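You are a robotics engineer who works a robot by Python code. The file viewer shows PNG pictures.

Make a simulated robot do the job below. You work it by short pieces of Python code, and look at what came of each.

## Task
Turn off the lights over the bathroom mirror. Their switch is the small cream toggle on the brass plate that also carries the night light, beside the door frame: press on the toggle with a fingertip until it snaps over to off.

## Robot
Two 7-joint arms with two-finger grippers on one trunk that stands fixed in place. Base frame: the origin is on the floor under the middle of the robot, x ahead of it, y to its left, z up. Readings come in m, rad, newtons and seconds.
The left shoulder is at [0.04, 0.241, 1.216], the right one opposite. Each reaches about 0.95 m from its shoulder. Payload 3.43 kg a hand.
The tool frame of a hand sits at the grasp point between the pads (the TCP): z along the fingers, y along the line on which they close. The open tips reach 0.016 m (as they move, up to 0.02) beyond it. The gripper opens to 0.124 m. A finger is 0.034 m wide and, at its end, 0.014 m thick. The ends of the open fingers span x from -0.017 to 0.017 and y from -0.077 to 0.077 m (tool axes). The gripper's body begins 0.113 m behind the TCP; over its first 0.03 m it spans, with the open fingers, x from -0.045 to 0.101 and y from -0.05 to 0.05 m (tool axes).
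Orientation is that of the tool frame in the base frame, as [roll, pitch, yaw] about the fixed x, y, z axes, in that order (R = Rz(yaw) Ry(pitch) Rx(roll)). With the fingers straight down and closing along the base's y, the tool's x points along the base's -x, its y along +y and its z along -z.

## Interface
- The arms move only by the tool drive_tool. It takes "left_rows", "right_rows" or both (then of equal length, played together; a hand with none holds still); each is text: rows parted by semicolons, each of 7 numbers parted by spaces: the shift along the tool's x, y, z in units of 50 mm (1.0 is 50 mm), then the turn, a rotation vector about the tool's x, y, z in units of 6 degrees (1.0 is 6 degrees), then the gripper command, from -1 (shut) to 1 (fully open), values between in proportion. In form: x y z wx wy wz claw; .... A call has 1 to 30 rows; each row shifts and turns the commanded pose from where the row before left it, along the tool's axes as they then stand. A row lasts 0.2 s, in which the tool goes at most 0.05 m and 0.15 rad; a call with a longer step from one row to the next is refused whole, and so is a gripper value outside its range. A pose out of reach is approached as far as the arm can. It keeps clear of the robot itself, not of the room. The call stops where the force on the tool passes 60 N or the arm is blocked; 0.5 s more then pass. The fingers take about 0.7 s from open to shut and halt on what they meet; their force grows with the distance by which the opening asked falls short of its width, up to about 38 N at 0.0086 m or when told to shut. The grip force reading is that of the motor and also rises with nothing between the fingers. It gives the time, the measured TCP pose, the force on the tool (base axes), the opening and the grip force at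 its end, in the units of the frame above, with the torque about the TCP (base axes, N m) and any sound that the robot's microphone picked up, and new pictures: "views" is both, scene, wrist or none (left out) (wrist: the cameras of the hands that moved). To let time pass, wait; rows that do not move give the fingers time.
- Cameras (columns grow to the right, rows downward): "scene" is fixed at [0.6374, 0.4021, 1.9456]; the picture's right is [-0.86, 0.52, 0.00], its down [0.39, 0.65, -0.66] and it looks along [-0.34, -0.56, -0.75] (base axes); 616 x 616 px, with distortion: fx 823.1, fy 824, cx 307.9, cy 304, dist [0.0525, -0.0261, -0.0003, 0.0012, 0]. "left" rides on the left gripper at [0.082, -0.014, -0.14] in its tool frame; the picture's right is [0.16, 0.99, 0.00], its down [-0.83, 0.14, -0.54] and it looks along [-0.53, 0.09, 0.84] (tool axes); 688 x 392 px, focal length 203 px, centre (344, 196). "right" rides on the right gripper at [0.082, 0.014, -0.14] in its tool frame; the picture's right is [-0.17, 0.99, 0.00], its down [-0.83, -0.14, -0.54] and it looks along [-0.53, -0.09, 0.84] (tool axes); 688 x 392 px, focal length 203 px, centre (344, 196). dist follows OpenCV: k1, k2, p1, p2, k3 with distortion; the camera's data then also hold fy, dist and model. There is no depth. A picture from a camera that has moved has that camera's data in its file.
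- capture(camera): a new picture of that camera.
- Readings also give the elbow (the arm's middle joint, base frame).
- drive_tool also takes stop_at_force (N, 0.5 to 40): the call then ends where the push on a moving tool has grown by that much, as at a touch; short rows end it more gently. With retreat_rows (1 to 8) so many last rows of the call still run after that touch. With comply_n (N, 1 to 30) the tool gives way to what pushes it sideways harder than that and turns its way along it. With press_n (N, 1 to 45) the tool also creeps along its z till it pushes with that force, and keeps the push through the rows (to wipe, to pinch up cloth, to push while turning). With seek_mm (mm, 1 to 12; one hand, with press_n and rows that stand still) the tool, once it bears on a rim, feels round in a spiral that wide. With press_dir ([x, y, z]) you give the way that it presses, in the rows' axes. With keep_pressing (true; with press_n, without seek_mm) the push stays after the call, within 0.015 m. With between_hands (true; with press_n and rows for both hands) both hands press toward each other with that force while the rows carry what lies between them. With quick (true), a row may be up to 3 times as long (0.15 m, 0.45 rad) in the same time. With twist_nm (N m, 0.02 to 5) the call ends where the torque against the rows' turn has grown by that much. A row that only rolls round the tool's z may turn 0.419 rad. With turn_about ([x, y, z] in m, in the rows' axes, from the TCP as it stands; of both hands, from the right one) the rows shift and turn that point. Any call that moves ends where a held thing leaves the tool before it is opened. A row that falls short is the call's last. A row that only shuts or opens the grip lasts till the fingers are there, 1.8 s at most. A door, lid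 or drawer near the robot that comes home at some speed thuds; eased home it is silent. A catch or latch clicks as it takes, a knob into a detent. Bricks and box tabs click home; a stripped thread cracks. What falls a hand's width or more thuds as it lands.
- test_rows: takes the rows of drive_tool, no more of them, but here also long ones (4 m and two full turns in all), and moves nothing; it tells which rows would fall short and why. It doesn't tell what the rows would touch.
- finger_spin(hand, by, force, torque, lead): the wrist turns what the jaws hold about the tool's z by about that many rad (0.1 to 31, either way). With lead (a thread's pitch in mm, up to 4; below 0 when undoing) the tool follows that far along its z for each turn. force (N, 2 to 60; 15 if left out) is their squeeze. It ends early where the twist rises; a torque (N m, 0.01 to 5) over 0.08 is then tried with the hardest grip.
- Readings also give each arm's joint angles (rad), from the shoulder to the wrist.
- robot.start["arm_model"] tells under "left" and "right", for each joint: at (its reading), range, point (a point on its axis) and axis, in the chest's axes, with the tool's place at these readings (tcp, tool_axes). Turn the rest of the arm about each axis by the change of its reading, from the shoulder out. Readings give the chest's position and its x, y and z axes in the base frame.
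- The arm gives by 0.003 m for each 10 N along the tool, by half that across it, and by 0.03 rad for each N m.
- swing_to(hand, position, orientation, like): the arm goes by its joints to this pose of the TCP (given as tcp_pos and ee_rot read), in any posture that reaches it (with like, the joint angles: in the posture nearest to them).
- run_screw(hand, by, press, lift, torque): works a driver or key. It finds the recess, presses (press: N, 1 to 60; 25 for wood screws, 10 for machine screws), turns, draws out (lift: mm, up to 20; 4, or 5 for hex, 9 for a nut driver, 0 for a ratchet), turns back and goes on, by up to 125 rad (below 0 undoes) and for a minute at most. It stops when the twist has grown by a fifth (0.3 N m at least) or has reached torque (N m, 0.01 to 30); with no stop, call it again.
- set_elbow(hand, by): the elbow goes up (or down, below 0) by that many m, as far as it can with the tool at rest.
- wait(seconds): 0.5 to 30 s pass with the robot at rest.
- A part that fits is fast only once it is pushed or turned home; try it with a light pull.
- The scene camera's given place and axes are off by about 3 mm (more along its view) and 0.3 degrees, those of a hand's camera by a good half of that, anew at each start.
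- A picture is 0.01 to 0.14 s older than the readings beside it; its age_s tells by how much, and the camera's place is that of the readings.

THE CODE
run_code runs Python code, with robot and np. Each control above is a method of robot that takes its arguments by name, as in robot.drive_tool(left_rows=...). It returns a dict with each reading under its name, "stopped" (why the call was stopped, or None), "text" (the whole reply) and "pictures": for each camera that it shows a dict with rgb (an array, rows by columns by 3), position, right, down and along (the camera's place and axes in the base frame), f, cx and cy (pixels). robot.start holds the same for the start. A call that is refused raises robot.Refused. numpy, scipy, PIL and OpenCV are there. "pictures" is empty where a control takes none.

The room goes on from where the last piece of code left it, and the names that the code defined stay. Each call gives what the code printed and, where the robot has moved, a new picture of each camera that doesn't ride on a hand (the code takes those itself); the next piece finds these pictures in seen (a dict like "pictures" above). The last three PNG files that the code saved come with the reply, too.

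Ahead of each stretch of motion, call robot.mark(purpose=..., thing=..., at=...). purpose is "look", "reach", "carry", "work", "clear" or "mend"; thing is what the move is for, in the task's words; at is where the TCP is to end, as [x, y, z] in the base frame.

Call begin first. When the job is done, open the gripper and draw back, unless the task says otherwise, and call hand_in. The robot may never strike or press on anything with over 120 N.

Request:
begin()

```text
The code runs in /workdir/runs/start0.
t: 0.0
left_tcp_pos: [0.3122, 0.1337, 1.4557]
left_ee_rot: [-3.139, 0.003, -3.076]
left_wrist_force: [-0.3, -0.1, -0.6]
left_ft_torque: [-0.01, 0.0, -0.02]
left_grip_width: 0.124
left_finger_force: 0.0
left_joint angles: [2.847, 0.459, -1.913, 1.44, -2.513, -2.646, 2.192]
left_elbow: [0.1506, 0.3771, 1.5406]
right_tcp_pos: [0.3998, -0.114, 1.4563]
right_ee_rot: [-3.14, -0.001, -3.077]
right_wrist_force: [-0.2, 0.1, -0.6]
right_ft_torque: [0.01, 0.0, 0.0]
right_grip_width: 0.1237
right_finger_force: 0.1
right_joint angles: [2.634, 0.335, -1.813, 1.171, -1.955, 2.861, 2.731]
right_elbow: [0.2208, -0.3339, 1.5239]
chest position: [-0.0008, -0.0007, 1.2156]
chest axes: [[1.0, 0.0, 0.0], [0.0, 1.0, 0.0], [0.0, 0.0, 1.0]]
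at 0 s; pictures: scene
```

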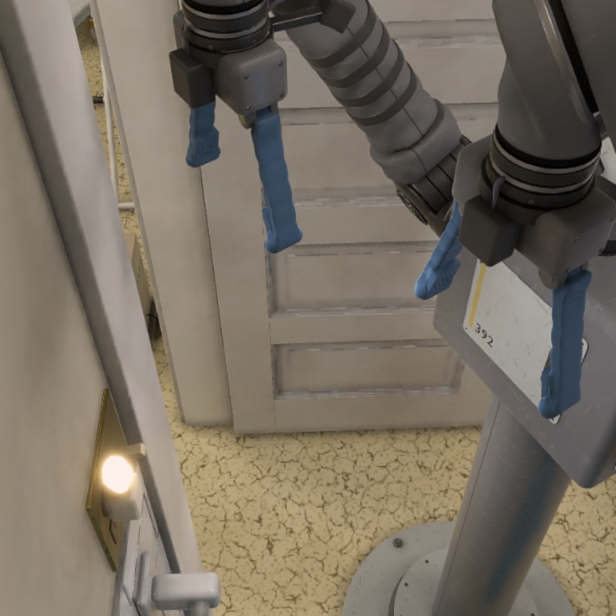

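```python
from PIL import Image
import cv2
def save(p, name, scale=1, crop=None):
    im = Image.fromarray(np.asarray(p['rgb']).astype(np.uint8))
    if crop: im = im.crop(crop)
    if scale!=1: im = im.resize((int(im.width*scale), int(im.height*scale)), Image.LANCZOS)
    im.save(name)
print(robot.start.keys())
print(robot.start['arm_model'])
P={}
for c in ['scene','left','right']:
    r=robot.capture(camera=c)
    p=r['pictures'][c]
    P[c]=p
    print(c,{k:v for k,v in p.items() if k!='rgb'})
save(P['left'],'left.png',2)
save(P['right'],'right.png',2)
save(P['scene'],'scene.png',4,(40,370,260,616))
```

```text
dict_keys(['stopped', 'text', 't', 'left_tcp_pos', 'left_ee_rot', 'left_wrist_force', 'left_ft_torque', 'left_grip_width', 'left_finger_force', 'left_joint angles', 'left_elbow', 'right_tcp_pos', 'right_ee_rot', 'right_wrist_force', 'right_ft_torque', 'right_grip_width', 'right_finger_force', 'right_joint angles', 'right_elbow', 'chest position', 'chest axes', 'pictures', 'arm_model'])
{'left': {'at': [2.84733, 0.4592, -1.91306, 1.44059, -2.51362, -2.6454, 2.19178], 'range': [[-1.15192, 2.96706], [-0.40143, 2.56563], [-2.56563, 2.56563], [0.03491, 2.51327], [-2.86234, 2.86234], [-2.86234, 2.86234], [-3.00197, 3.00197]], 'point': [[0.04, 0.1683, 0.0], [0.04, 0.2412, 0.0], [0.0686, 0.29, 0.0943], [0.1491, 0.3772, 0.3236], [0.2056, 0.3114, 0.3928], [0.3125, 0.135, 0.4858], [0.3125, 0.1349, 0.4308]], 'axis': [[0.0, -1.0, 0.0], [-0.957, 0.0, 0.2901], [-0.26, -0.4433, -0.8578], [0.8583, 0.3008, -0.4156], [-0.4723, 0.7797, -0.4111], [-0.7358, 0.4585, 0.4984], [-0.0016, 0.0014, 1.0]], 'slides': [False, False, False, False, False, False, False], 'tcp': [0.3128, 0.1346, 0.2408], 'tool_axes': [[-0.998, -0.0639, -0.0015], [-0.0639, 0.998, -0.0015], [0.0016, -0.0014, -1.0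]]}, 'right': {'at': [2.63405, 0.3351, -1.81305, 1.17164, -1.95442, 2.8599, 2.73196], 'range': [[-1.15192, 2.96706], [-0.40143, 2.56563], [-2.56563, 2.56563], [0.03491, 2.51327], [-2.86234, 2.86234], [-2.86234, 2.86234], [-3.00197, 3.00197]], 'point': [[0.04, -0.1684, 0.0], [0.04, -0.2413, 0.0], [0.0904, -0.2774, 0.0907], [0.2195, -0.3331, 0.3074], [0.2831, -0.2774, 0.3792], [0.3995, -0.1152, 0.4857], [0.3995, -0.1152, 0.4307]], 'axis': [[0.0, -1.0, 0.0], [0.8739, 0.0, -0.486], [0.459, -0.3289, 0.8253], [-0.81, 0.2266, 0.5408], [0.5146, 0.7169, 0.4704], [0.2942, 0.8146, -0.4999], [0.0003, 0.0002, -1.0]], 'slides': [False, False, False, False, False, False, False], 'tcp': [0.3996, -0.1151, 0.2407], 'tool_axes': [[-0.998, -0.0632, -0.0003], [-0.0632, 0.998, 0.0002], [0.0003, 0.0002, -1.0]]}}
scene {'position': array([0.6374, 0.4021, 1.9456]), 'right': array([-0.8559,  0.5172,  0.    ]), 'down': array([ 0.3904,  0.646 , -0.6559]), 'along': array([-0.3392, -0.5614, -0.7549]), 'f': 823.1, 'cx': 307.9, 'cy': 304.0, 'fy': 824.0, 'dist': array([ 0.0525, -0.0261, -0.0003,  0.0012,  0.    ]), 'model': 'radial', 'age_s': 0.025}
left {'position': array([0.232 , 0.1146, 1.5965]), 'right': array([-0.2278,  0.9737, -0.0013]), 'down': array([0.8188, 0.1924, 0.5409]), 'along': array([ 0.527 ,  0.1221, -0.841 ]), 'f': 203.0, 'cx': 344.0, 'cy': 196.0, 'age_s': 0.019}
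right {'position': array([ 0.3171, -0.108 ,  1.5964]), 'right': array([ 0.1037,  0.9946, -0.0014]), 'down': array([ 0.8387, -0.0867,  0.5376]), 'along': array([ 0.5346, -0.0571, -0.8432]), 'f': 203.0, 'cx': 344.0, 'cy': 196.0, 'age_s': 0.022}
at 0 s; pictures: left.png, right.png, scene.png
```

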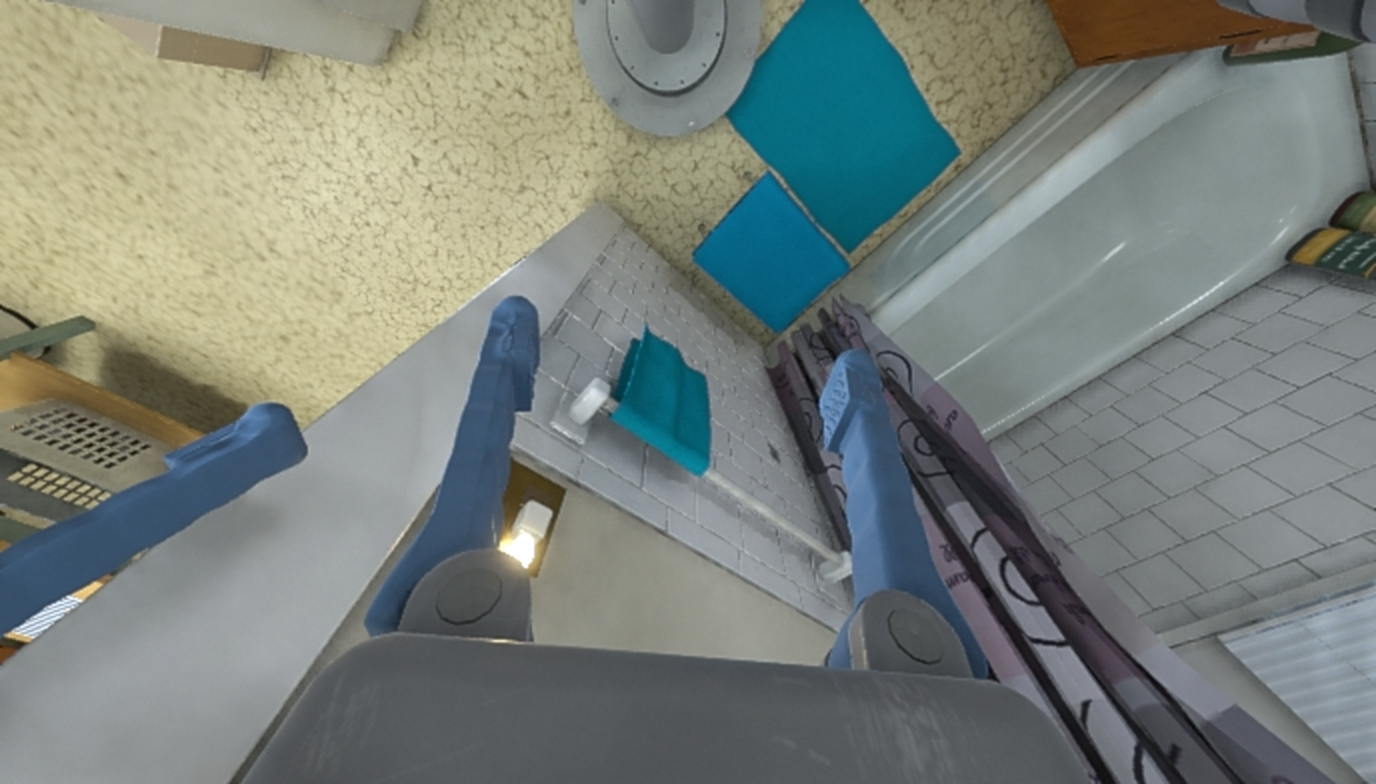

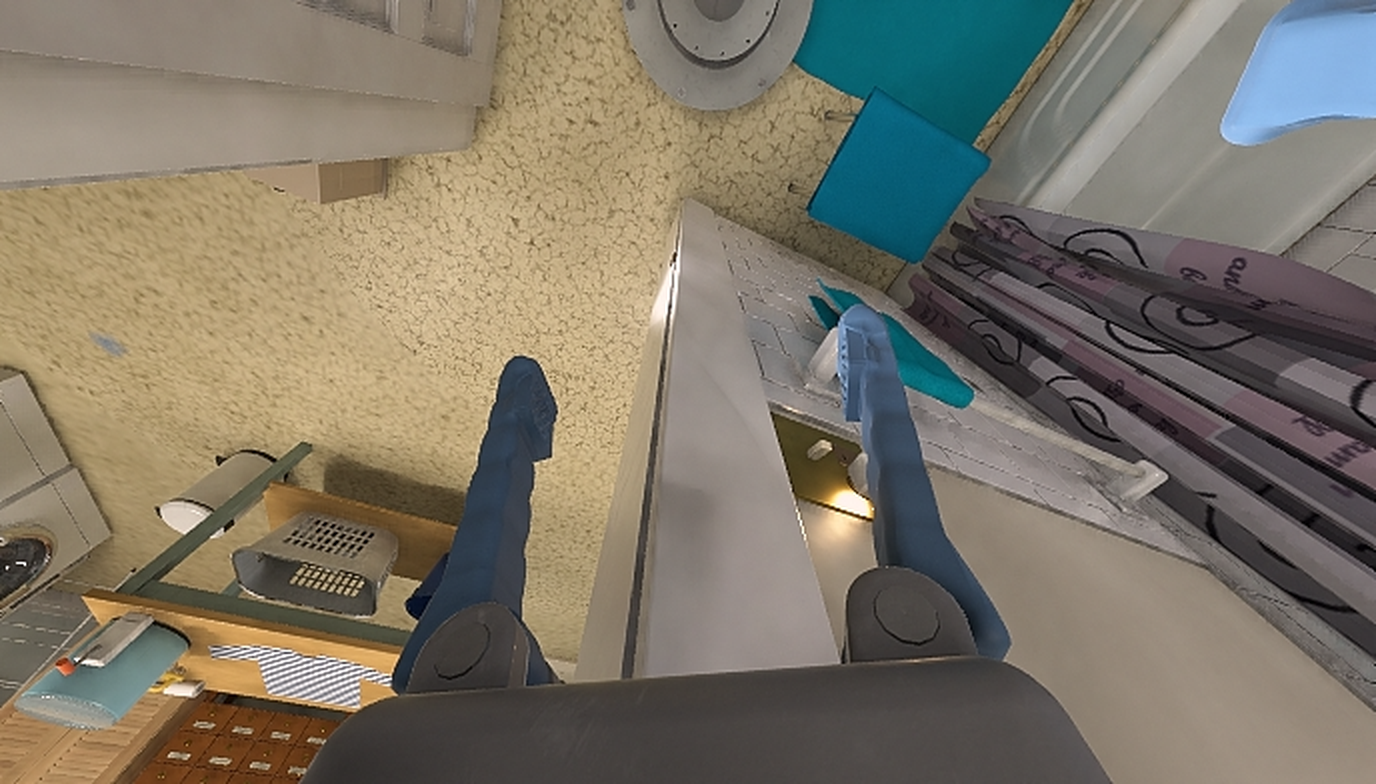

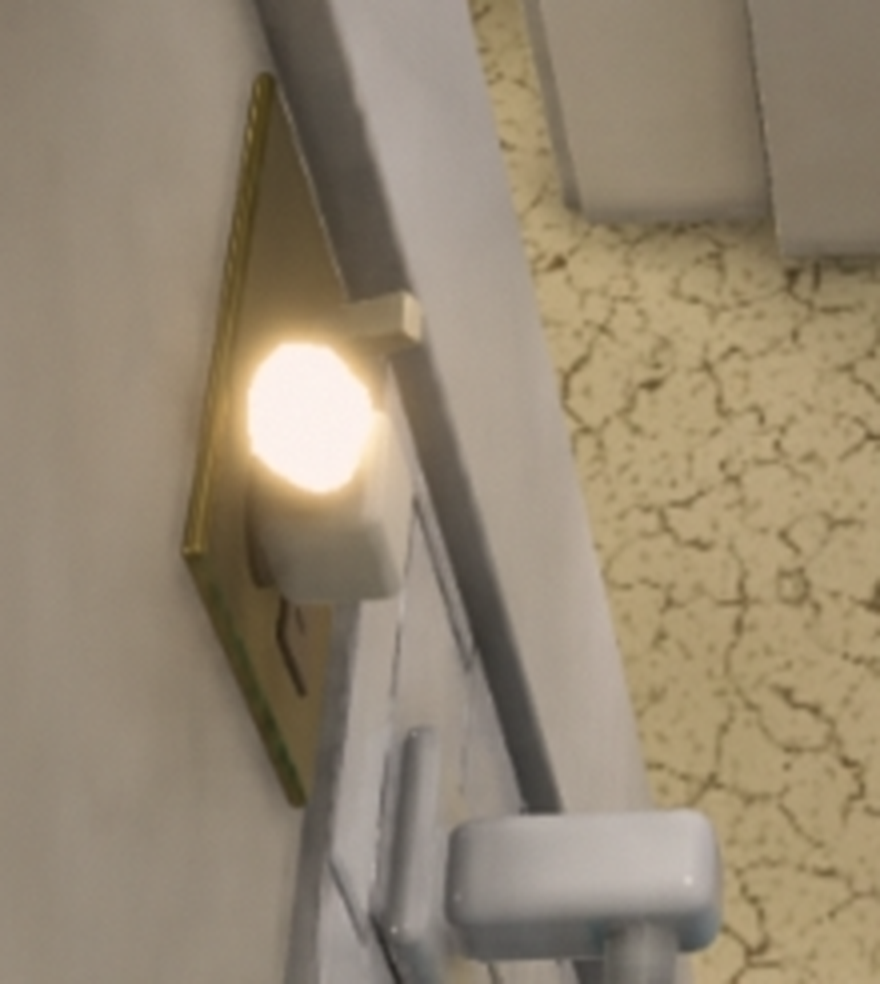

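```python
save(P['right'],'right.png',12,(370,190,460,275))
save(P['left'],'left.png',10,(230,180,330,300))
save(P['scene'],'scene.png',12,(90,425,170,500))
```

```text
at 0 s; pictures: right.png, left.png, scene.png
```

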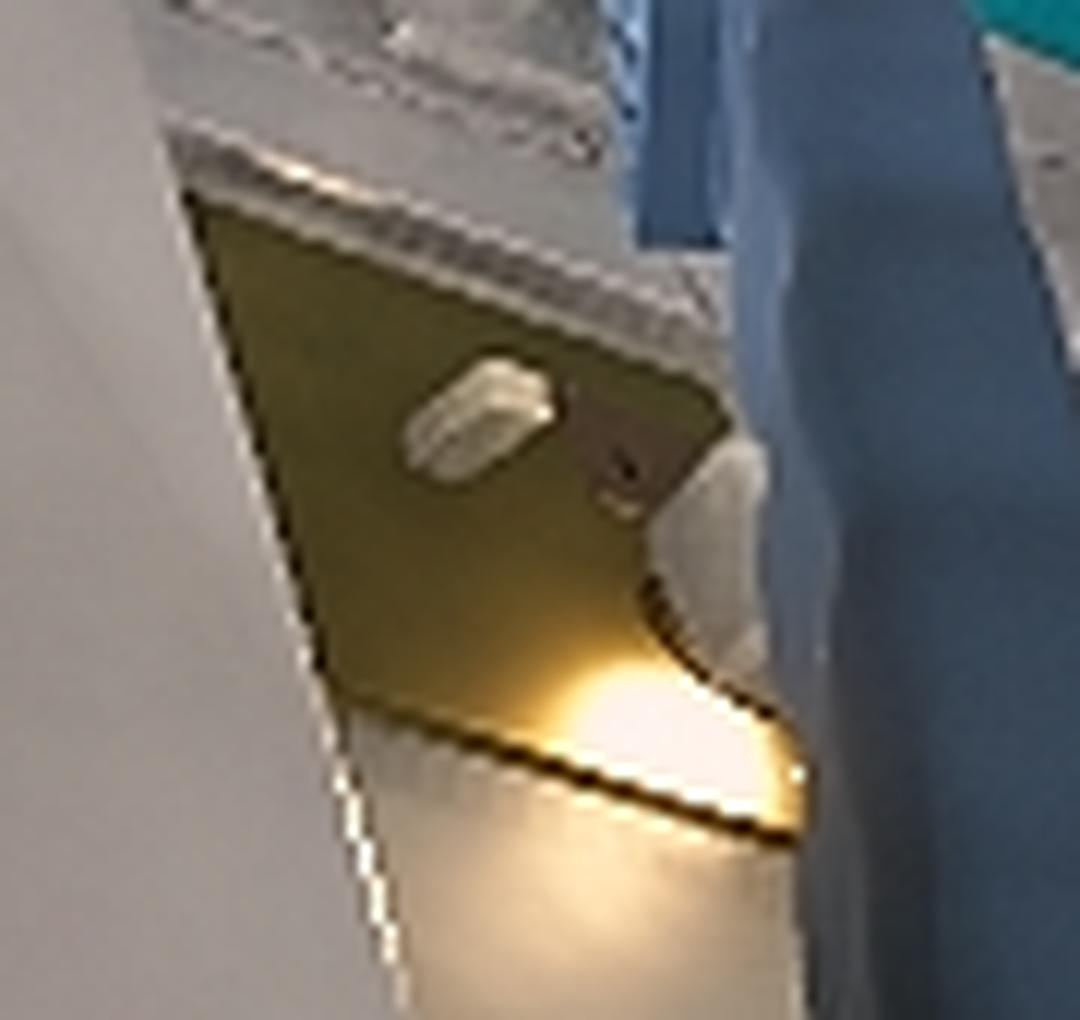

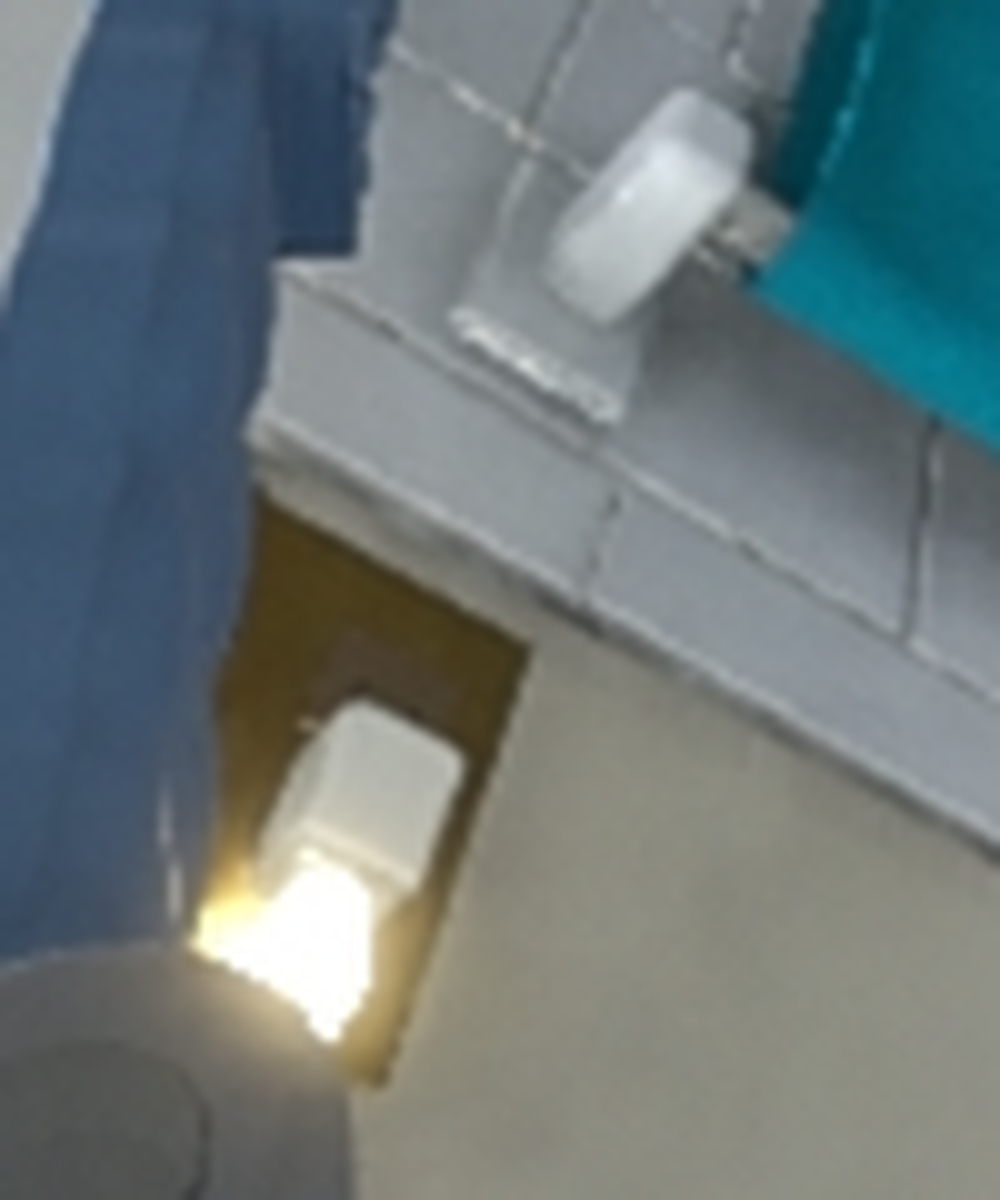

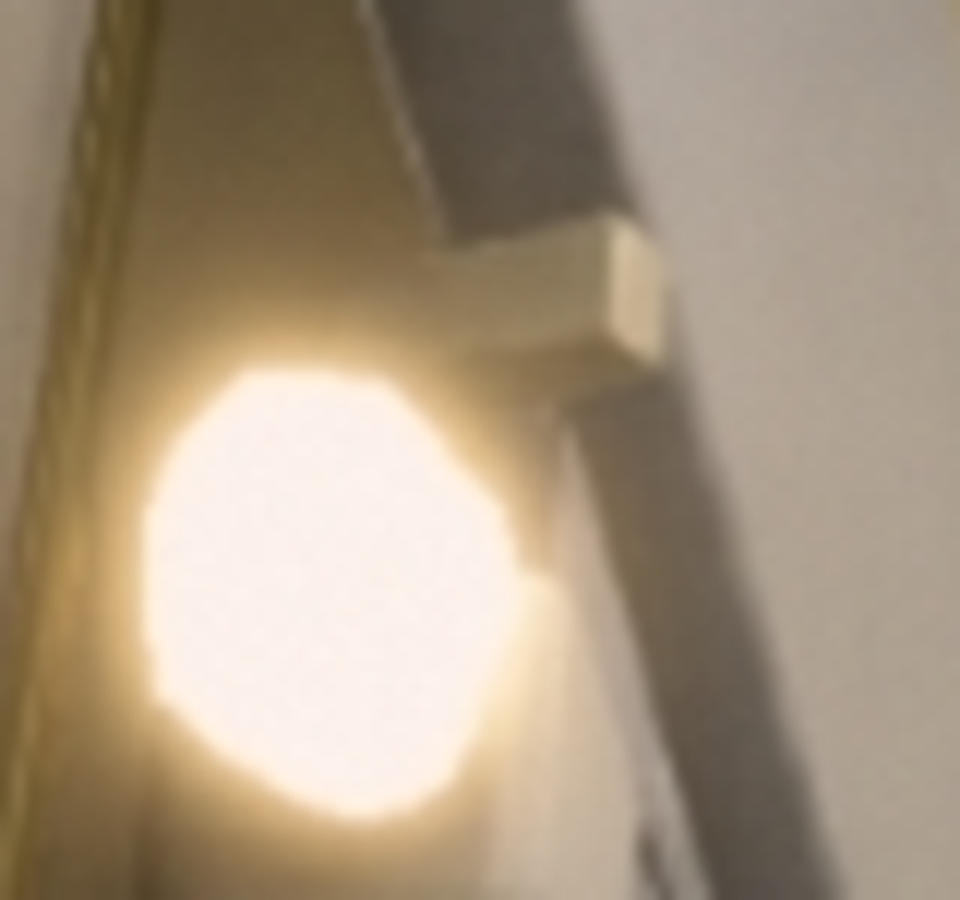

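```python
def ray(p,uv):
    u,v=uv
    if 'dist' in p:
        K=np.array([[p['f'],0,p['cx']],[0,p.get('fy',p['f']),p['cy']],[0,0,1]])
        x,y=cv2.undistortPoints(np.array([[[u,v]]],float),K,np.array(p['dist']))[0,0]
    else:
        x=(u-p['cx'])/p['f']; y=(v-p['cy'])/p['f']
    d=x*np.array(p['right'])+y*np.array(p['down'])+np.array(p['along'])
    return np.array(p['position']),d/np.linalg.norm(d)
def proj(p,X):
    d=np.array(X)-p['position']
    c=np.array([d@p['right'],d@p['down'],d@p['along']])
    K=np.array([[p['f'],0,p['cx']],[0,p.get('fy',p['f']),p['cy']],[0,0,1]])
    return cv2.projectPoints(c[None],np.zeros(3),np.zeros(3),K,np.array(p.get('dist',np.zeros(5))))[0][0,0]
def tri(*obs):
    A=np.zeros((3,3));b=np.zeros(3);R=[]
    for p,uv in obs:
        o,d=ray(p,uv);M=np.eye(3)-np.outer(d,d);A+=M;b+=M@o;R.append((o,M))
    X=np.linalg.solve(A,b)
    return X,[round(float(np.linalg.norm(M@(X-o))),4) for o,M in R]
S,L,Rr=P['scene'],P['left'],P['right']
np.set_printoptions(precision=4,suppress=True)
pts={}
pts['tip']=tri((S,(143.2,449.2)),(Rr,(413.3,222.3)))
pts['top_door']=tri((S,(107,388.5)),(Rr,(370+335/12,190+695/12)))
pts['top_far']=tri((S,(89,508.2)),(Rr,(370+810/12,190+845/12)),(L,(230+38.5,180+108.8)))
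pts['bot_far']=tri((S,(115.5,570.8)),(L,(230+53.3,180+64.8)))
pts['bulb']=tri((S,(117.5,474)),(L,(230+32,180+94)))
pts['nl_corner']=tri((S,(40+398/4,370+595/4)),(L,(230+46.3,180+76)))
pts['post']=tri((S,(40+700/4,370+880/4)),(L,(230+71,180+15)))
for k,v in pts.items(): print(k,v)
```

```text
tip (array([ 0.5665, -0.005 ,  1.3079]), [0.0036, 0.0036])
top_door (array([ 0.5743, -0.0442,  1.3595]), [0.0032, 0.0032])
top_far (array([0.6337, 0.0443, 1.3465]), [0.0085, 0.0125, 0.0105])
bot_far (array([0.627 , 0.0547, 1.241 ]), [0.0016, 0.0016])
bulb (array([0.596 , 0.0368, 1.3505]), [0.001, 0.001])
nl_corner (array([0.5937, 0.0538, 1.304 ]), [0.0019, 0.0019])
post (array([0.5479, 0.0694, 1.1283]), [0.0023, 0.0023])
at 0 s; pictures: none, as the robot has not moved
```

```python
def hdir(p,a,b):
    n=np.cross(ray(p,a)[1],ray(p,b)[1]); d=np.cross(n,[0,0,1]); d/=np.linalg.norm(d); d*=np.sign(d[1]); return d,np.degrees(np.arctan2(d[1],d[0]))
print(hdir(L,(255,222.5),(420,316)))
print(hdir(Rr,(384,201),(600,282)))
print(hdir(S,(107,388.5),(89,508.2)))
print(hdir(Rr,(370+335/12,190+695/12),(370+800/12,190+840/12)))
print(hdir(L,(230+26.5,180+50),(230+53.3,180+64.8)))
# floor line
def onz(p,uv,z):
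    o,d=ray(p,uv); return o+d*(z-o[2])/d[2]
for uv in [(300,102),(312,110),(385,172)]: print('L',onz(L,uv,0))
for uv in [(345,99),(357,105),(445,146)]: print('R',onz(Rr,uv,0))
save(P['scene'],'scene.png',2)
```

```text
(array([ 0.4768,  0.879 , -0.    ]), np.float64(61.525853547419544))
(array([ 0.4885,  0.8726, -0.    ]), np.float64(60.7600197471063))
(array([ 0.4834,  0.8754, -0.    ]), np.float64(61.09521881043074))
(array([ 0.4766,  0.8791, -0.    ]), np.float64(61.5393839536057))
(array([ 0.4754,  0.8798, -0.    ]), np.float64(61.61304690189031))
L [ 0.5206 -0.1459  0.    ]
L [ 0.5543 -0.0539  0.    ]
L [0.9096 0.6367 0.    ]
R [ 0.5121 -0.1236  0.    ]
R [ 0.5604 -0.0411  0.    ]
R [0.9378 0.6427 0.    ]
at 0 s; pictures: scene.png
```

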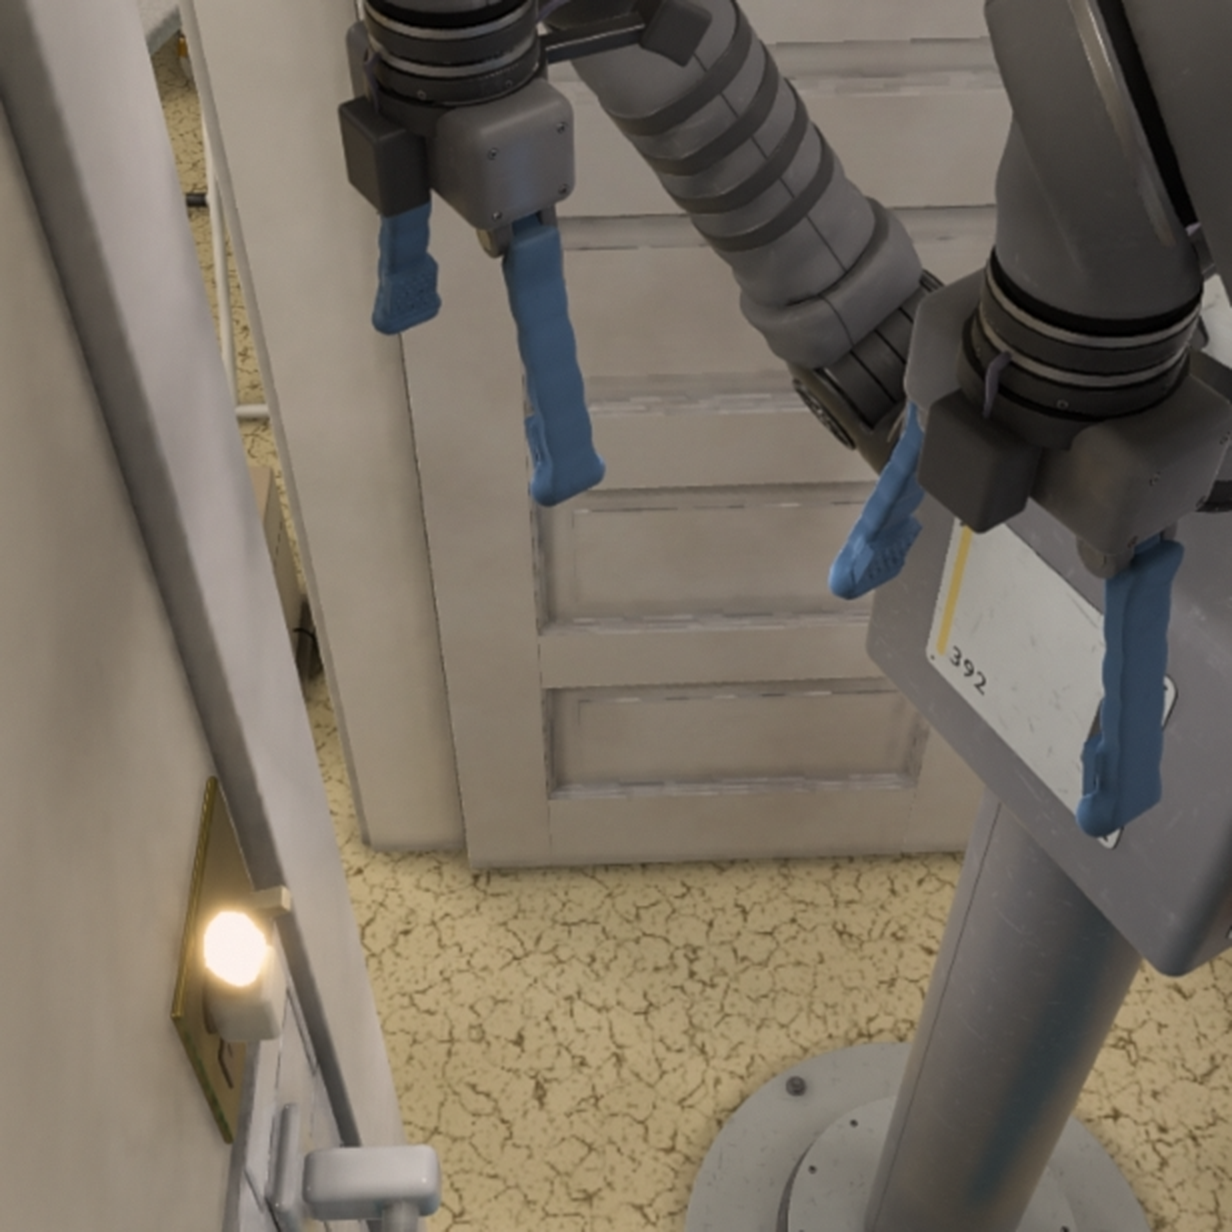

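```python
from scipy.spatial.transform import Rotation as Rot, Slerp
ang=np.radians(61.3)
a=np.array([np.cos(ang),np.sin(ang),0]); n=np.array([np.sin(ang),-np.cos(ang),0]); Z=np.array([0,0,1.])
def W(w,s,z): return w*n+s*a+z*Z
def wsz(X): X=np.array(X); return np.array([X@n,X@a,X[2]])
for k,v in pts.items(): print(k,wsz(v[0]))
def Rtool(th):
    th=np.radians(th); z=np.sin(th)*n-np.cos(th)*Z; return Rot.from_matrix(np.c_[np.cross(a,z),a,z])
def pose(r,h='left'): return np.array(r[h+'_tcp_pos']),Rot.from_euler('xyz',r[h+'_ee_rot'])
def rows_from(p,R,seq):
    out=[]
    for q,Q,g in seq:
        d=R.inv().apply(q-p)/0.05; w=np.degrees((R.inv()*Q).as_rotvec())/6
        out.append(' '.join('%.4f'%x for x in [*d,*w,g])); p,R=q,Q
    return '; '.join(out)
def ease(N):
    v=np.minimum(1,np.minimum(np.arange(N)+.7,N-np.arange(N)-.3)/3); return np.cumsum(v)/v.sum()
p0,R0=pose(robot.start)
def plan(th,target,N=15):
    sl=Slerp([0,1],Rot.concatenate([R0,Rtool(th)]))
    return rows_from(p0,R0,[(p0+(target-p0)*t,sl(min(t,1)),max(-1,1-2*(i+1)/7)) for i,t in enumerate(ease(N))])
for th in (75,80,85):
    rows=plan(th,W(0.445,0.265,1.345))
    extra=rows_from(W(0.445,0.265,1.345),Rtool(th),[(W(0.494,0.265,1.343),Rtool(th),-1),(W(0.494,0.265,1.31),Rtool(th),-1),(W(0.40,0.265,1.34),Rtool(th),-1)])
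    print(th,robot.test_rows(left_rows=rows+'; '+extra)['text'])
```

```text
tip [0.4993 0.2677 1.3079]
top_door [0.5249 0.237  1.3595]
top_far [0.5346 0.3431 1.3465]
bot_far [0.5237 0.3491 1.241 ]
bulb [0.5051 0.3185 1.3505]
nl_corner [0.4949 0.3323 1.304 ]
post [0.4472 0.324  1.1283]
75 left hand would fall short: row 5, 6, 7, 8, 9, 10, 11, 12, 13, 14, 15, 16, 17, 18 (row 5: joint 5, 6 at its end (1 is at the shoulder); short by 0.018 m and 0.105 rad; another posture of the arm reaches the last pose)
80 left hand would fall short: row 5, 6, 7, 8, 9, 10, 11, 12, 13, 14, 15, 16, 17, 18 (row 5: joint 5, 6 at its end (1 is at the shoulder); short by 0.02 m and 0.122 rad; another posture of the arm reaches the last pose)
85 left hand would fall short: row 5, 6, 7, 8, 9, 10, 11, 12, 13, 14, 15, 16, 17, 18 (row 5: joint 5, 6 at its end (1 is at the shoulder); short by 0.023 m and 0.14 rad; another posture of the arm reaches the last pose)
at 0 s; pictures: scene
```

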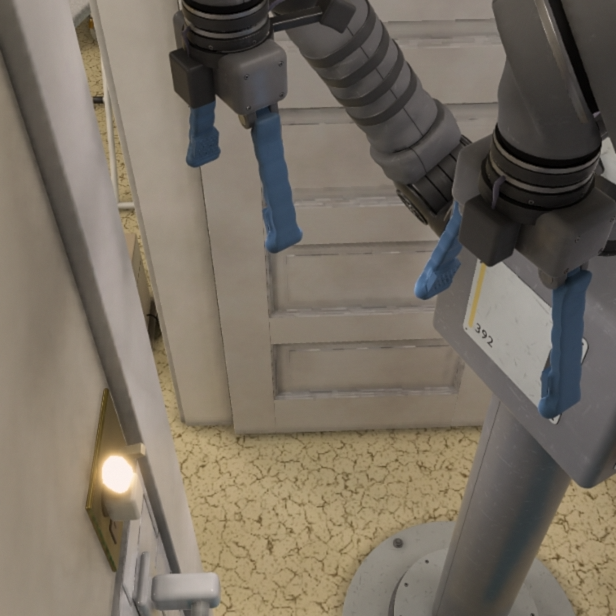

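```python
from scipy.optimize import least_squares
AM=robot.start['arm_model']; C0=np.array(robot.start['chest position'])
def fk(h,q,allp=False):
    m=AM[h]; R=np.eye(3); t=np.zeros(3); ps=[]
    for i in range(7):
        p=np.array(m['point'][i]); ax=np.array(m['axis'][i]); ax=ax/np.linalg.norm(ax)
        ps.append(R@p+t+C0)
        Ri=Rot.from_rotvec(ax*(q[i]-m['at'][i])).as_matrix()
        t=t+R@(p-Ri@p); R=R@Ri
    pos=R@np.array(m['tcp'])+t+C0; Rt=Rot.from_matrix(R@np.array(m['tool_axes']).T)
    return (pos,Rt,ps) if allp else (pos,Rt)
def ik(h,p,R,q0,reg=0.003,margin=0.03):
    rg=np.array(AM[h]['range'])
    def f(q):
        P_,R_=fk(h,q); return np.r_[(P_-p),0.3*(R_*R.inv()).as_rotvec(),reg*(q-q0)]
    s=least_squares(f,np.clip(q0,rg[:,0]+margin+1e-4,rg[:,1]-margin-1e-4),bounds=(rg[:,0]+margin,rg[:,1]-margin))
    return s.x,np.linalg.norm(s.fun[:6])
rng=np.random.default_rng(0)
for h in ['left','right']:
  q0=np.array(AM[h]['at']); rg=np.array(AM[h]['range'])
  for th in (60,70,80):
    sols=[]
    for k in range(14):
        qs=q0 if k==0 else rng.uniform(rg[:,0],rg[:,1])
        q,e=ik(h,W(0.47,0.265,1.345),Rtool(th),qs,reg=0.0005)
        if e<0.002: sols.append((np.linalg.norm(q-q0),q))
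    sols.sort(key=lambda x:x[0])
    print(h,th,q0)
    for d,q in sols[:4]: print('  ',round(d,2),q,fk(h,q,True)[2][3])
```

```text
left 60 [ 2.8473  0.4592 -1.9131  1.4406 -2.5136 -2.6454  2.1918]
   4.64 [ 1.6929  0.4621 -0.9071  2.0267  1.726  -1.9614  1.5651] [0.3731 0.3818 1.2759]
   5.41 [ 2.9371  0.3438 -2.4129  2.027  -1.5396  0.4245 -2.0811] [0.1336 0.3445 1.5553]
   5.69 [ 2.6227  0.5581 -2.0155  2.0269 -1.8869  0.876  -2.1853] [0.2124 0.4106 1.4916]
   6.42 [ 2.0228  0.6051 -1.3076  2.0268 -2.3363  1.5322 -2.5305] [0.3221 0.4241 1.3619]
left 70 [ 2.8473  0.4592 -1.9131  1.4406 -2.5136 -2.6454  2.1918]
   4.24 [ 2.9368  0.3612 -2.4396  2.156   0.9985 -0.4423  2.0678] [0.1338 0.3511 1.5531]
   4.65 [ 1.3231  0.1956 -0.5379  2.1561  1.5167 -2.3196  1.5127] [0.3971 0.296  1.1528]
   4.75 [ 2.9371  0.3607 -2.4397  2.1565 -2.369   0.4425 -1.2953] [0.1337 0.351  1.5532]
   4.85 [ 1.1624 -0.1847 -0.2684  2.1562  1.548  -2.8055  1.4771] [0.3802 0.1651 1.1009]
left 80 [ 2.8473  0.4592 -1.9131  1.4406 -2.5136 -2.6454  2.1918]
   4.09 [ 1.9967  0.7021 -1.4494  2.2598  1.1166 -1.3294  1.7593] [0.3105 0.4534 1.3428]
   4.1 [ 1.979   0.7003 -1.4301  2.2599  1.1205 -1.3418  1.7516] [0.3128 0.4529 1.3387]
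   4.2 [ 1.7267  0.6433 -1.1527  2.2599  1.1697 -1.53    1.6446] [0.3436 0.4374 1.2762]
   4.26 [ 1.6068  0.5917 -1.019   2.2599  1.1887 -1.6313  1.5919] [0.3572 0.4227 1.2434]
right 60 [ 2.634   0.3351 -1.8131  1.1716 -1.9544  2.8599  2.732 ]
   4.76 [ 2.8083 -0.1524 -2.1998  1.5934 -1.7601  1.6109 -1.788 ] [ 0.1737 -0.1614  1.5481]
   4.86 [ 2.9371 -0.2598 -2.351   1.5934 -1.4942  1.3969 -1.7763] [ 0.1314 -0.1264  1.5522]
   6.22 [ 2.9371 -0.2598 -2.351   1.5929  2.4428 -1.3972  2.1603] [ 0.1314 -0.1264  1.5522]
   6.42 [ 2.6111 -0.0404 -1.9754  1.5929  2.2661 -1.9413  2.5081] [ 0.2344 -0.1985  1.5241]
right 70 [ 2.634   0.3351 -1.8131  1.1716 -1.9544  2.8599  2.732 ]
   6.62 [ 2.4619 -0.0205 -1.8423  1.6812  2.1688 -2.2753  2.7875] [ 0.2755 -0.2044  1.4947]
   6.8 [ 2.3631  0.0019 -1.7432  1.6812  2.2077 -2.4708  2.8937] [ 0.3002 -0.2119  1.4727]
right 80 [ 2.634   0.3351 -1.8131  1.1716 -1.9544  2.8599  2.732 ]
   4.54 [ 2.9371 -0.3436 -2.3192  1.7538 -1.9037  1.5104 -1.463 ] [ 0.1285 -0.097   1.5414]
at 0 s; pictures: none, as the robot has not moved
```

```python
def Rt(th,roll=0,yaw=0): return Rot.from_euler('z',yaw,degrees=True)*Rtool(th)*Rot.from_euler('z',roll,degrees=True)
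def follow(h,p1,R1,N=8):
    q=np.array(AM[h]['at']); p,R=pose(robot.start,h); sl=Slerp([0,1],Rot.concatenate([R,R1])); em=0
    for t in np.linspace(0,1,N+1)[1:]:
        q,e=ik(h,p+(p1-p)*t,sl(t),q,reg=0.003); em=max(em,e)
        if e>0.01: break
    return q,em
for h in ['left','right']:
    q0=np.array(AM[h]['at'])
    for th in (25,35,50,65,80):
        for roll in (0,90,-90,180):
            q,e=follow(h,W(0.47,0.265,1.35),Rt(th,roll))
            if e<0.01: print(h,th,roll,round(e,4),'dq',round(np.linalg.norm(q-q0),2),'rot',round(np.degrees((pose(robot.start,h)[1].inv()*Rt(th,roll)).magnitude())),q,wsz(fk(h,q,True)[2][3]))
```

```text
right 25 -90 0.0 dq 0.84 rot 62 [ 2.3692  0.0411 -1.7089  1.158  -2.0713  2.2803  2.2901] [ 0.3705 -0.055   1.4756]
right 25 180 0.0001 dq 2.12 rot 148 [ 2.4494  0.024  -1.8458  1.1577 -1.8643  2.1446  0.7693] [ 0.3515 -0.0592  1.4927]
right 35 -90 0.0 dq 0.84 rot 67 [ 2.3966  0.0468 -1.7171  1.296  -2.1642  2.2332  2.4084] [ 0.3654 -0.0602  1.4826]
right 35 180 0.0001 dq 2.02 rot 149 [ 2.4953  0.0244 -1.8645  1.2957 -1.9324  2.0653  0.9077] [ 0.3407 -0.0655  1.5031]
right 50 -90 0.0 dq 0.91 rot 75 [ 2.4423  0.0325 -1.7639  1.478  -2.3139  2.1952  2.5669] [ 0.3529 -0.0613  1.4927]
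right 50 180 0.0001 dq 1.91 rot 151 [ 2.5723 -0.0045 -1.9271  1.4776 -2.0389  1.9716  1.1075] [ 0.3169 -0.0671  1.5181]
right 65 -90 0.0 dq 1.03 rot 85 [ 2.4934 -0.0108 -1.8479  1.6293 -2.4713  2.1893  2.7124] [ 0.334  -0.0543  1.5022]
right 65 180 0.0001 dq 1.84 rot 153 [ 2.6498 -0.0702 -2.0152  1.629  -2.1612  1.9158  1.3028] [ 0.2856 -0.0581  1.5296]
right 80 -90 0.0 dq 1.2 rot 96 [ 2.5479 -0.0876 -1.9661  1.7463 -2.63    2.2122  2.8502] [ 0.3079 -0.038   1.5092]
right 80 180 0.0002 dq 1.81 rot 155 [ 2.7225 -0.1771 -2.125   1.746  -2.2905  1.8986  1.4948] [ 0.2472 -0.0371  1.534 ]
at 0 s; pictures: none, as the robot has not moved
```

```python
from PIL import ImageDraw
def overlay(p,name,crop,scale,polys=(),dots=()):
    im=Image.fromarray(np.asarray(p['rgb']).astype(np.uint8)).crop(crop); im=im.resize((im.width*scale,im.height*scale),Image.LANCZOS)
    d=ImageDraw.Draw(im)
    f=lambda X: tuple((proj(p,X)+0.5-np.array(crop[:2]))*scale)
    for col,pl in polys: d.line([f(X) for X in pl],fill=col,width=1)
    for col,X in dots:
        u,v=f(X); d.ellipse([u-3,v-3,u+3,v+3],outline=col)
    im.save(name)
def tips(r,h):
    p,R=pose(r,h); g=r[h+'_grip_width']/2; out=[]
    for sg in (1,-1):
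        out.append(('red',[p+R.apply([x,sg*y,0.016]) for x,y in [(-.017,g),(.017,g),(.017,g+.015),(-.017,g+.015),(-.017,g)]]))
    return out
plate=[('lime',[W(.524,s,z) for s,z in [(.236,1.359),(.350,1.359),(.350,1.241),(.236,1.241),(.236,1.359)]])]
frame=[('cyan',[W(.507,.233,z) for z in np.linspace(1.0,1.8,9)]),('cyan',[W(.507,.125,z) for z in np.linspace(1.0,1.7,9)])]
overlay(S,'scene.png',(160,100,340,280),6,tips(robot.start,'right'))
overlay(S,'scene2.png',(0,0,616,616),2,tips(robot.start,'right')+tips(robot.start,'left')+plate+frame)
overlay(Rr,'right.png',(220,100,520,340),4,tips(robot.start,'right')+plate+[(c,pl[:6]) for c,pl in frame],[('red',pts['tip'][0])])
```

```text
at 0 s; pictures: scene.png, scene2.png, right.png
```

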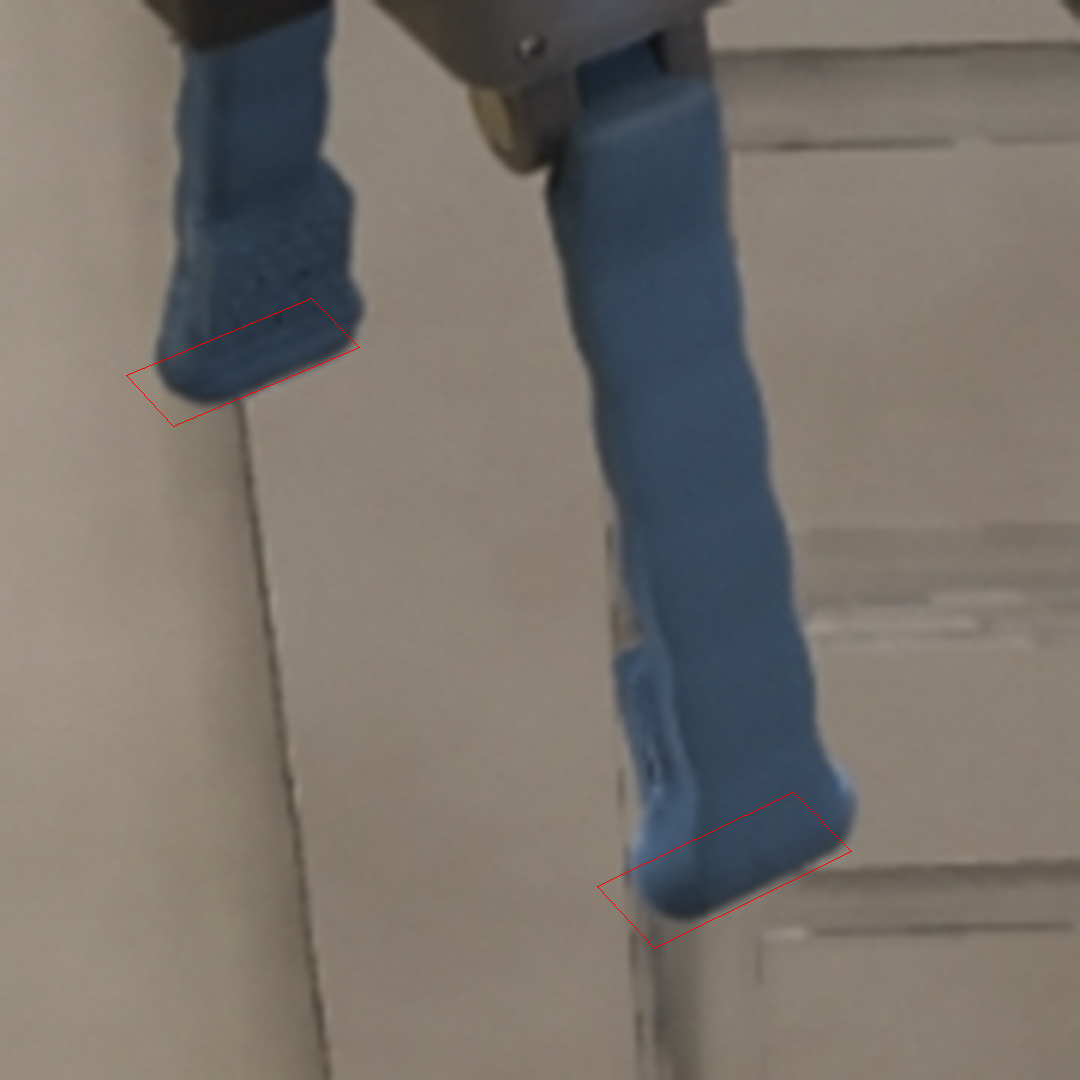

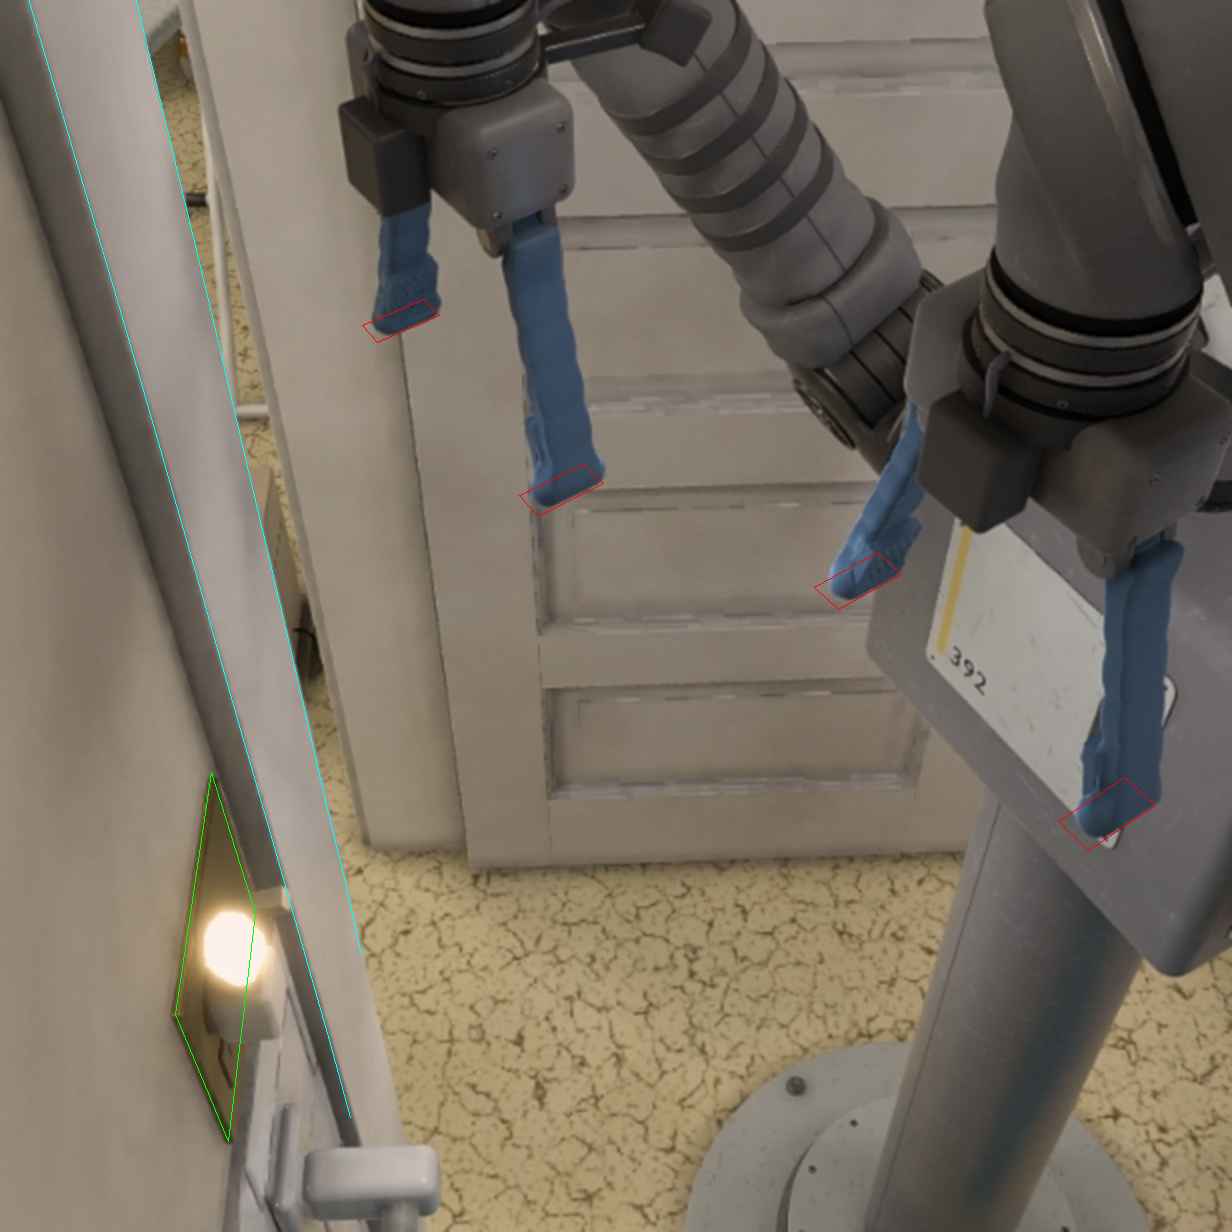

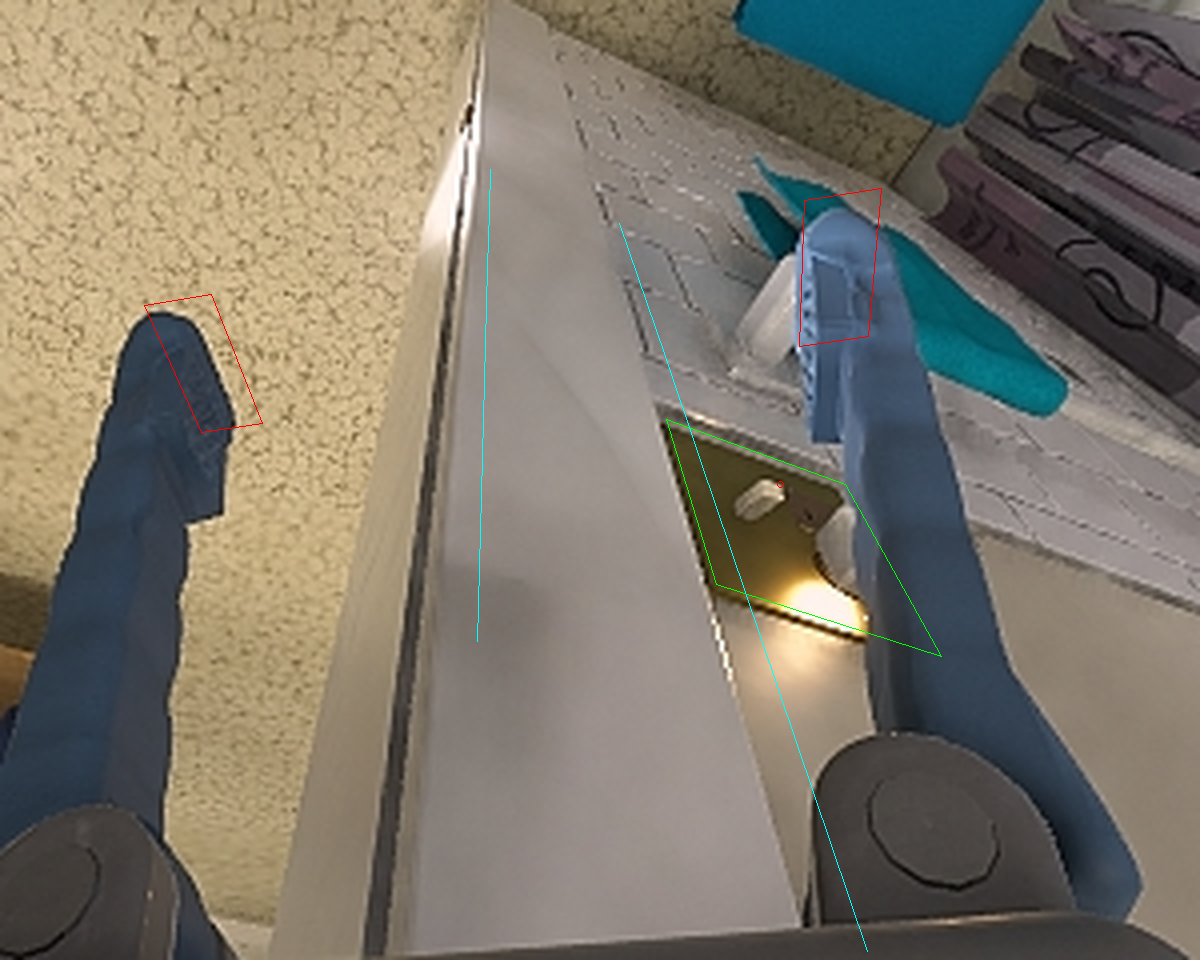

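```python
F=np.array([0,-0.069,0.009])   # centre of the wall-side fingertip's rounding, tool axes
pr,Rr0=pose(robot.start,'right')
R1=Rt(12,-90)
f0=wsz(pr+Rr0.apply(F)); f1=np.array([0.494,0.265,1.343])
sl=Slerp([0,1],Rot.concatenate([Rr0,R1]))
seq=[]
q=np.array(AM['right']['at'])
body=[[x,y,z] for x in(-.045,.101) for y in(-.05,.05) for z in(-.113,-.143)]
fing=[[x,y,z] for x in(-.017,.017) for y in(-.077,.077) for z in(0,.016)]
for t in ease(12):
    t=min(t,1); R=sl(t)
    f=f0+(f1-f0)*np.array([t**1.3,t,t])
    p=W(*f)-R.apply(F); seq.append((p,R,1))
    q,e=ik('right',p,R,q)
    print(round(t,2),'tip',f,'tcp',wsz(p),'max w body %.3f fing %.3f'%(max((p+R.apply(b))@n for b in body),max((p+R.apply(b))@n for b in fing)),round(e,4),q.round(2))
rows1=rows_from(pr,Rr0,seq)
rest=[(W(*f)-R1.apply(F),R1,1) for f in [(0.505,0.265,1.325),(0.505,0.265,1.295),(0.48,0.265,1.32),(0.46,0.24,1.35)]]
print(robot.test_rows(right_rows=rows_from(pr,Rr0,seq+rest))['text'])
```

```text
0.02 tip [0.4428 0.0395 1.4448] tcp [0.4044 0.0968 1.4534] max w body 0.469 fing 0.461 0.0 [ 2.63  0.32 -1.81  1.17 -1.93  2.83  2.74]
0.09 tip [0.4445 0.0534 1.4385] tcp [0.4026 0.1084 1.4463] max w body 0.467 fing 0.463 0.0 [ 2.6   0.3  -1.78  1.18 -1.93  2.8   2.73]
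0.18 tip [0.448  0.0756 1.4285] tcp [0.4008 0.1263 1.4349] max w body 0.464 fing 0.466 0.0 [ 2.57  0.28 -1.74  1.18 -1.93  2.75  2.72]
0.29 tip [0.4526 0.1002 1.4174] tcp [0.4002 0.1457 1.4223] max w body 0.461 fing 0.470 0.0 [ 2.53  0.24 -1.71  1.19 -1.92  2.7   2.68]
0.39 tip [0.4578 0.1248 1.4063] tcp [0.4007 0.1645 1.4096] max w body 0.458 fing 0.475 0.0 [ 2.5   0.21 -1.68  1.19 -1.92  2.64  2.64]
0.5 tip [0.4634 0.1494 1.3952] tcp [0.4024 0.1828 1.3969] max w body 0.456 fing 0.479 0.0 [ 2.47  0.18 -1.67  1.18 -1.92  2.59  2.59]
0.61 tip [0.4693 0.174  1.3841] tcp [0.4051 0.2008 1.3842] max w body 0.454 fing 0.484 0.0 [ 2.44  0.15 -1.66  1.18 -1.93  2.54  2.54]
0.71 tip [0.4756 0.1986 1.373 ] tcp [0.4089 0.2184 1.3715] max w body 0.452 fing 0.489 0.0 [ 2.41  0.12 -1.65  1.17 -1.93  2.49  2.48]
0.82 tip [0.4822 0.2232 1.3619] tcp [0.4138 0.2358 1.3588] max w body 0.451 fing 0.494 0.0 [ 2.38  0.09 -1.65  1.16 -1.94  2.44  2.41]
0.91 tip [0.4884 0.2453 1.3519] tcp [0.4192 0.2513 1.3475] max w body 0.450 fing 0.499 0.0 [ 2.36  0.06 -1.65  1.14 -1.94  2.4   2.35]
0.98 tip [0.4923 0.2593 1.3456] tcp [0.423  0.261  1.3404] max w body 0.450 fing 0.502 0.0 [ 2.34  0.05 -1.65  1.13 -1.94  2.37  2.3 ]
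1.0 tip [0.494 0.265 1.343] tcp [0.4246 0.265  1.3375] max w body 0.450 fing 0.503 0.0 [ 2.33  0.04 -1.65  1.12 -1.95  2.36  2.29]
every row is in reach
at 0 s; pictures: scene
```

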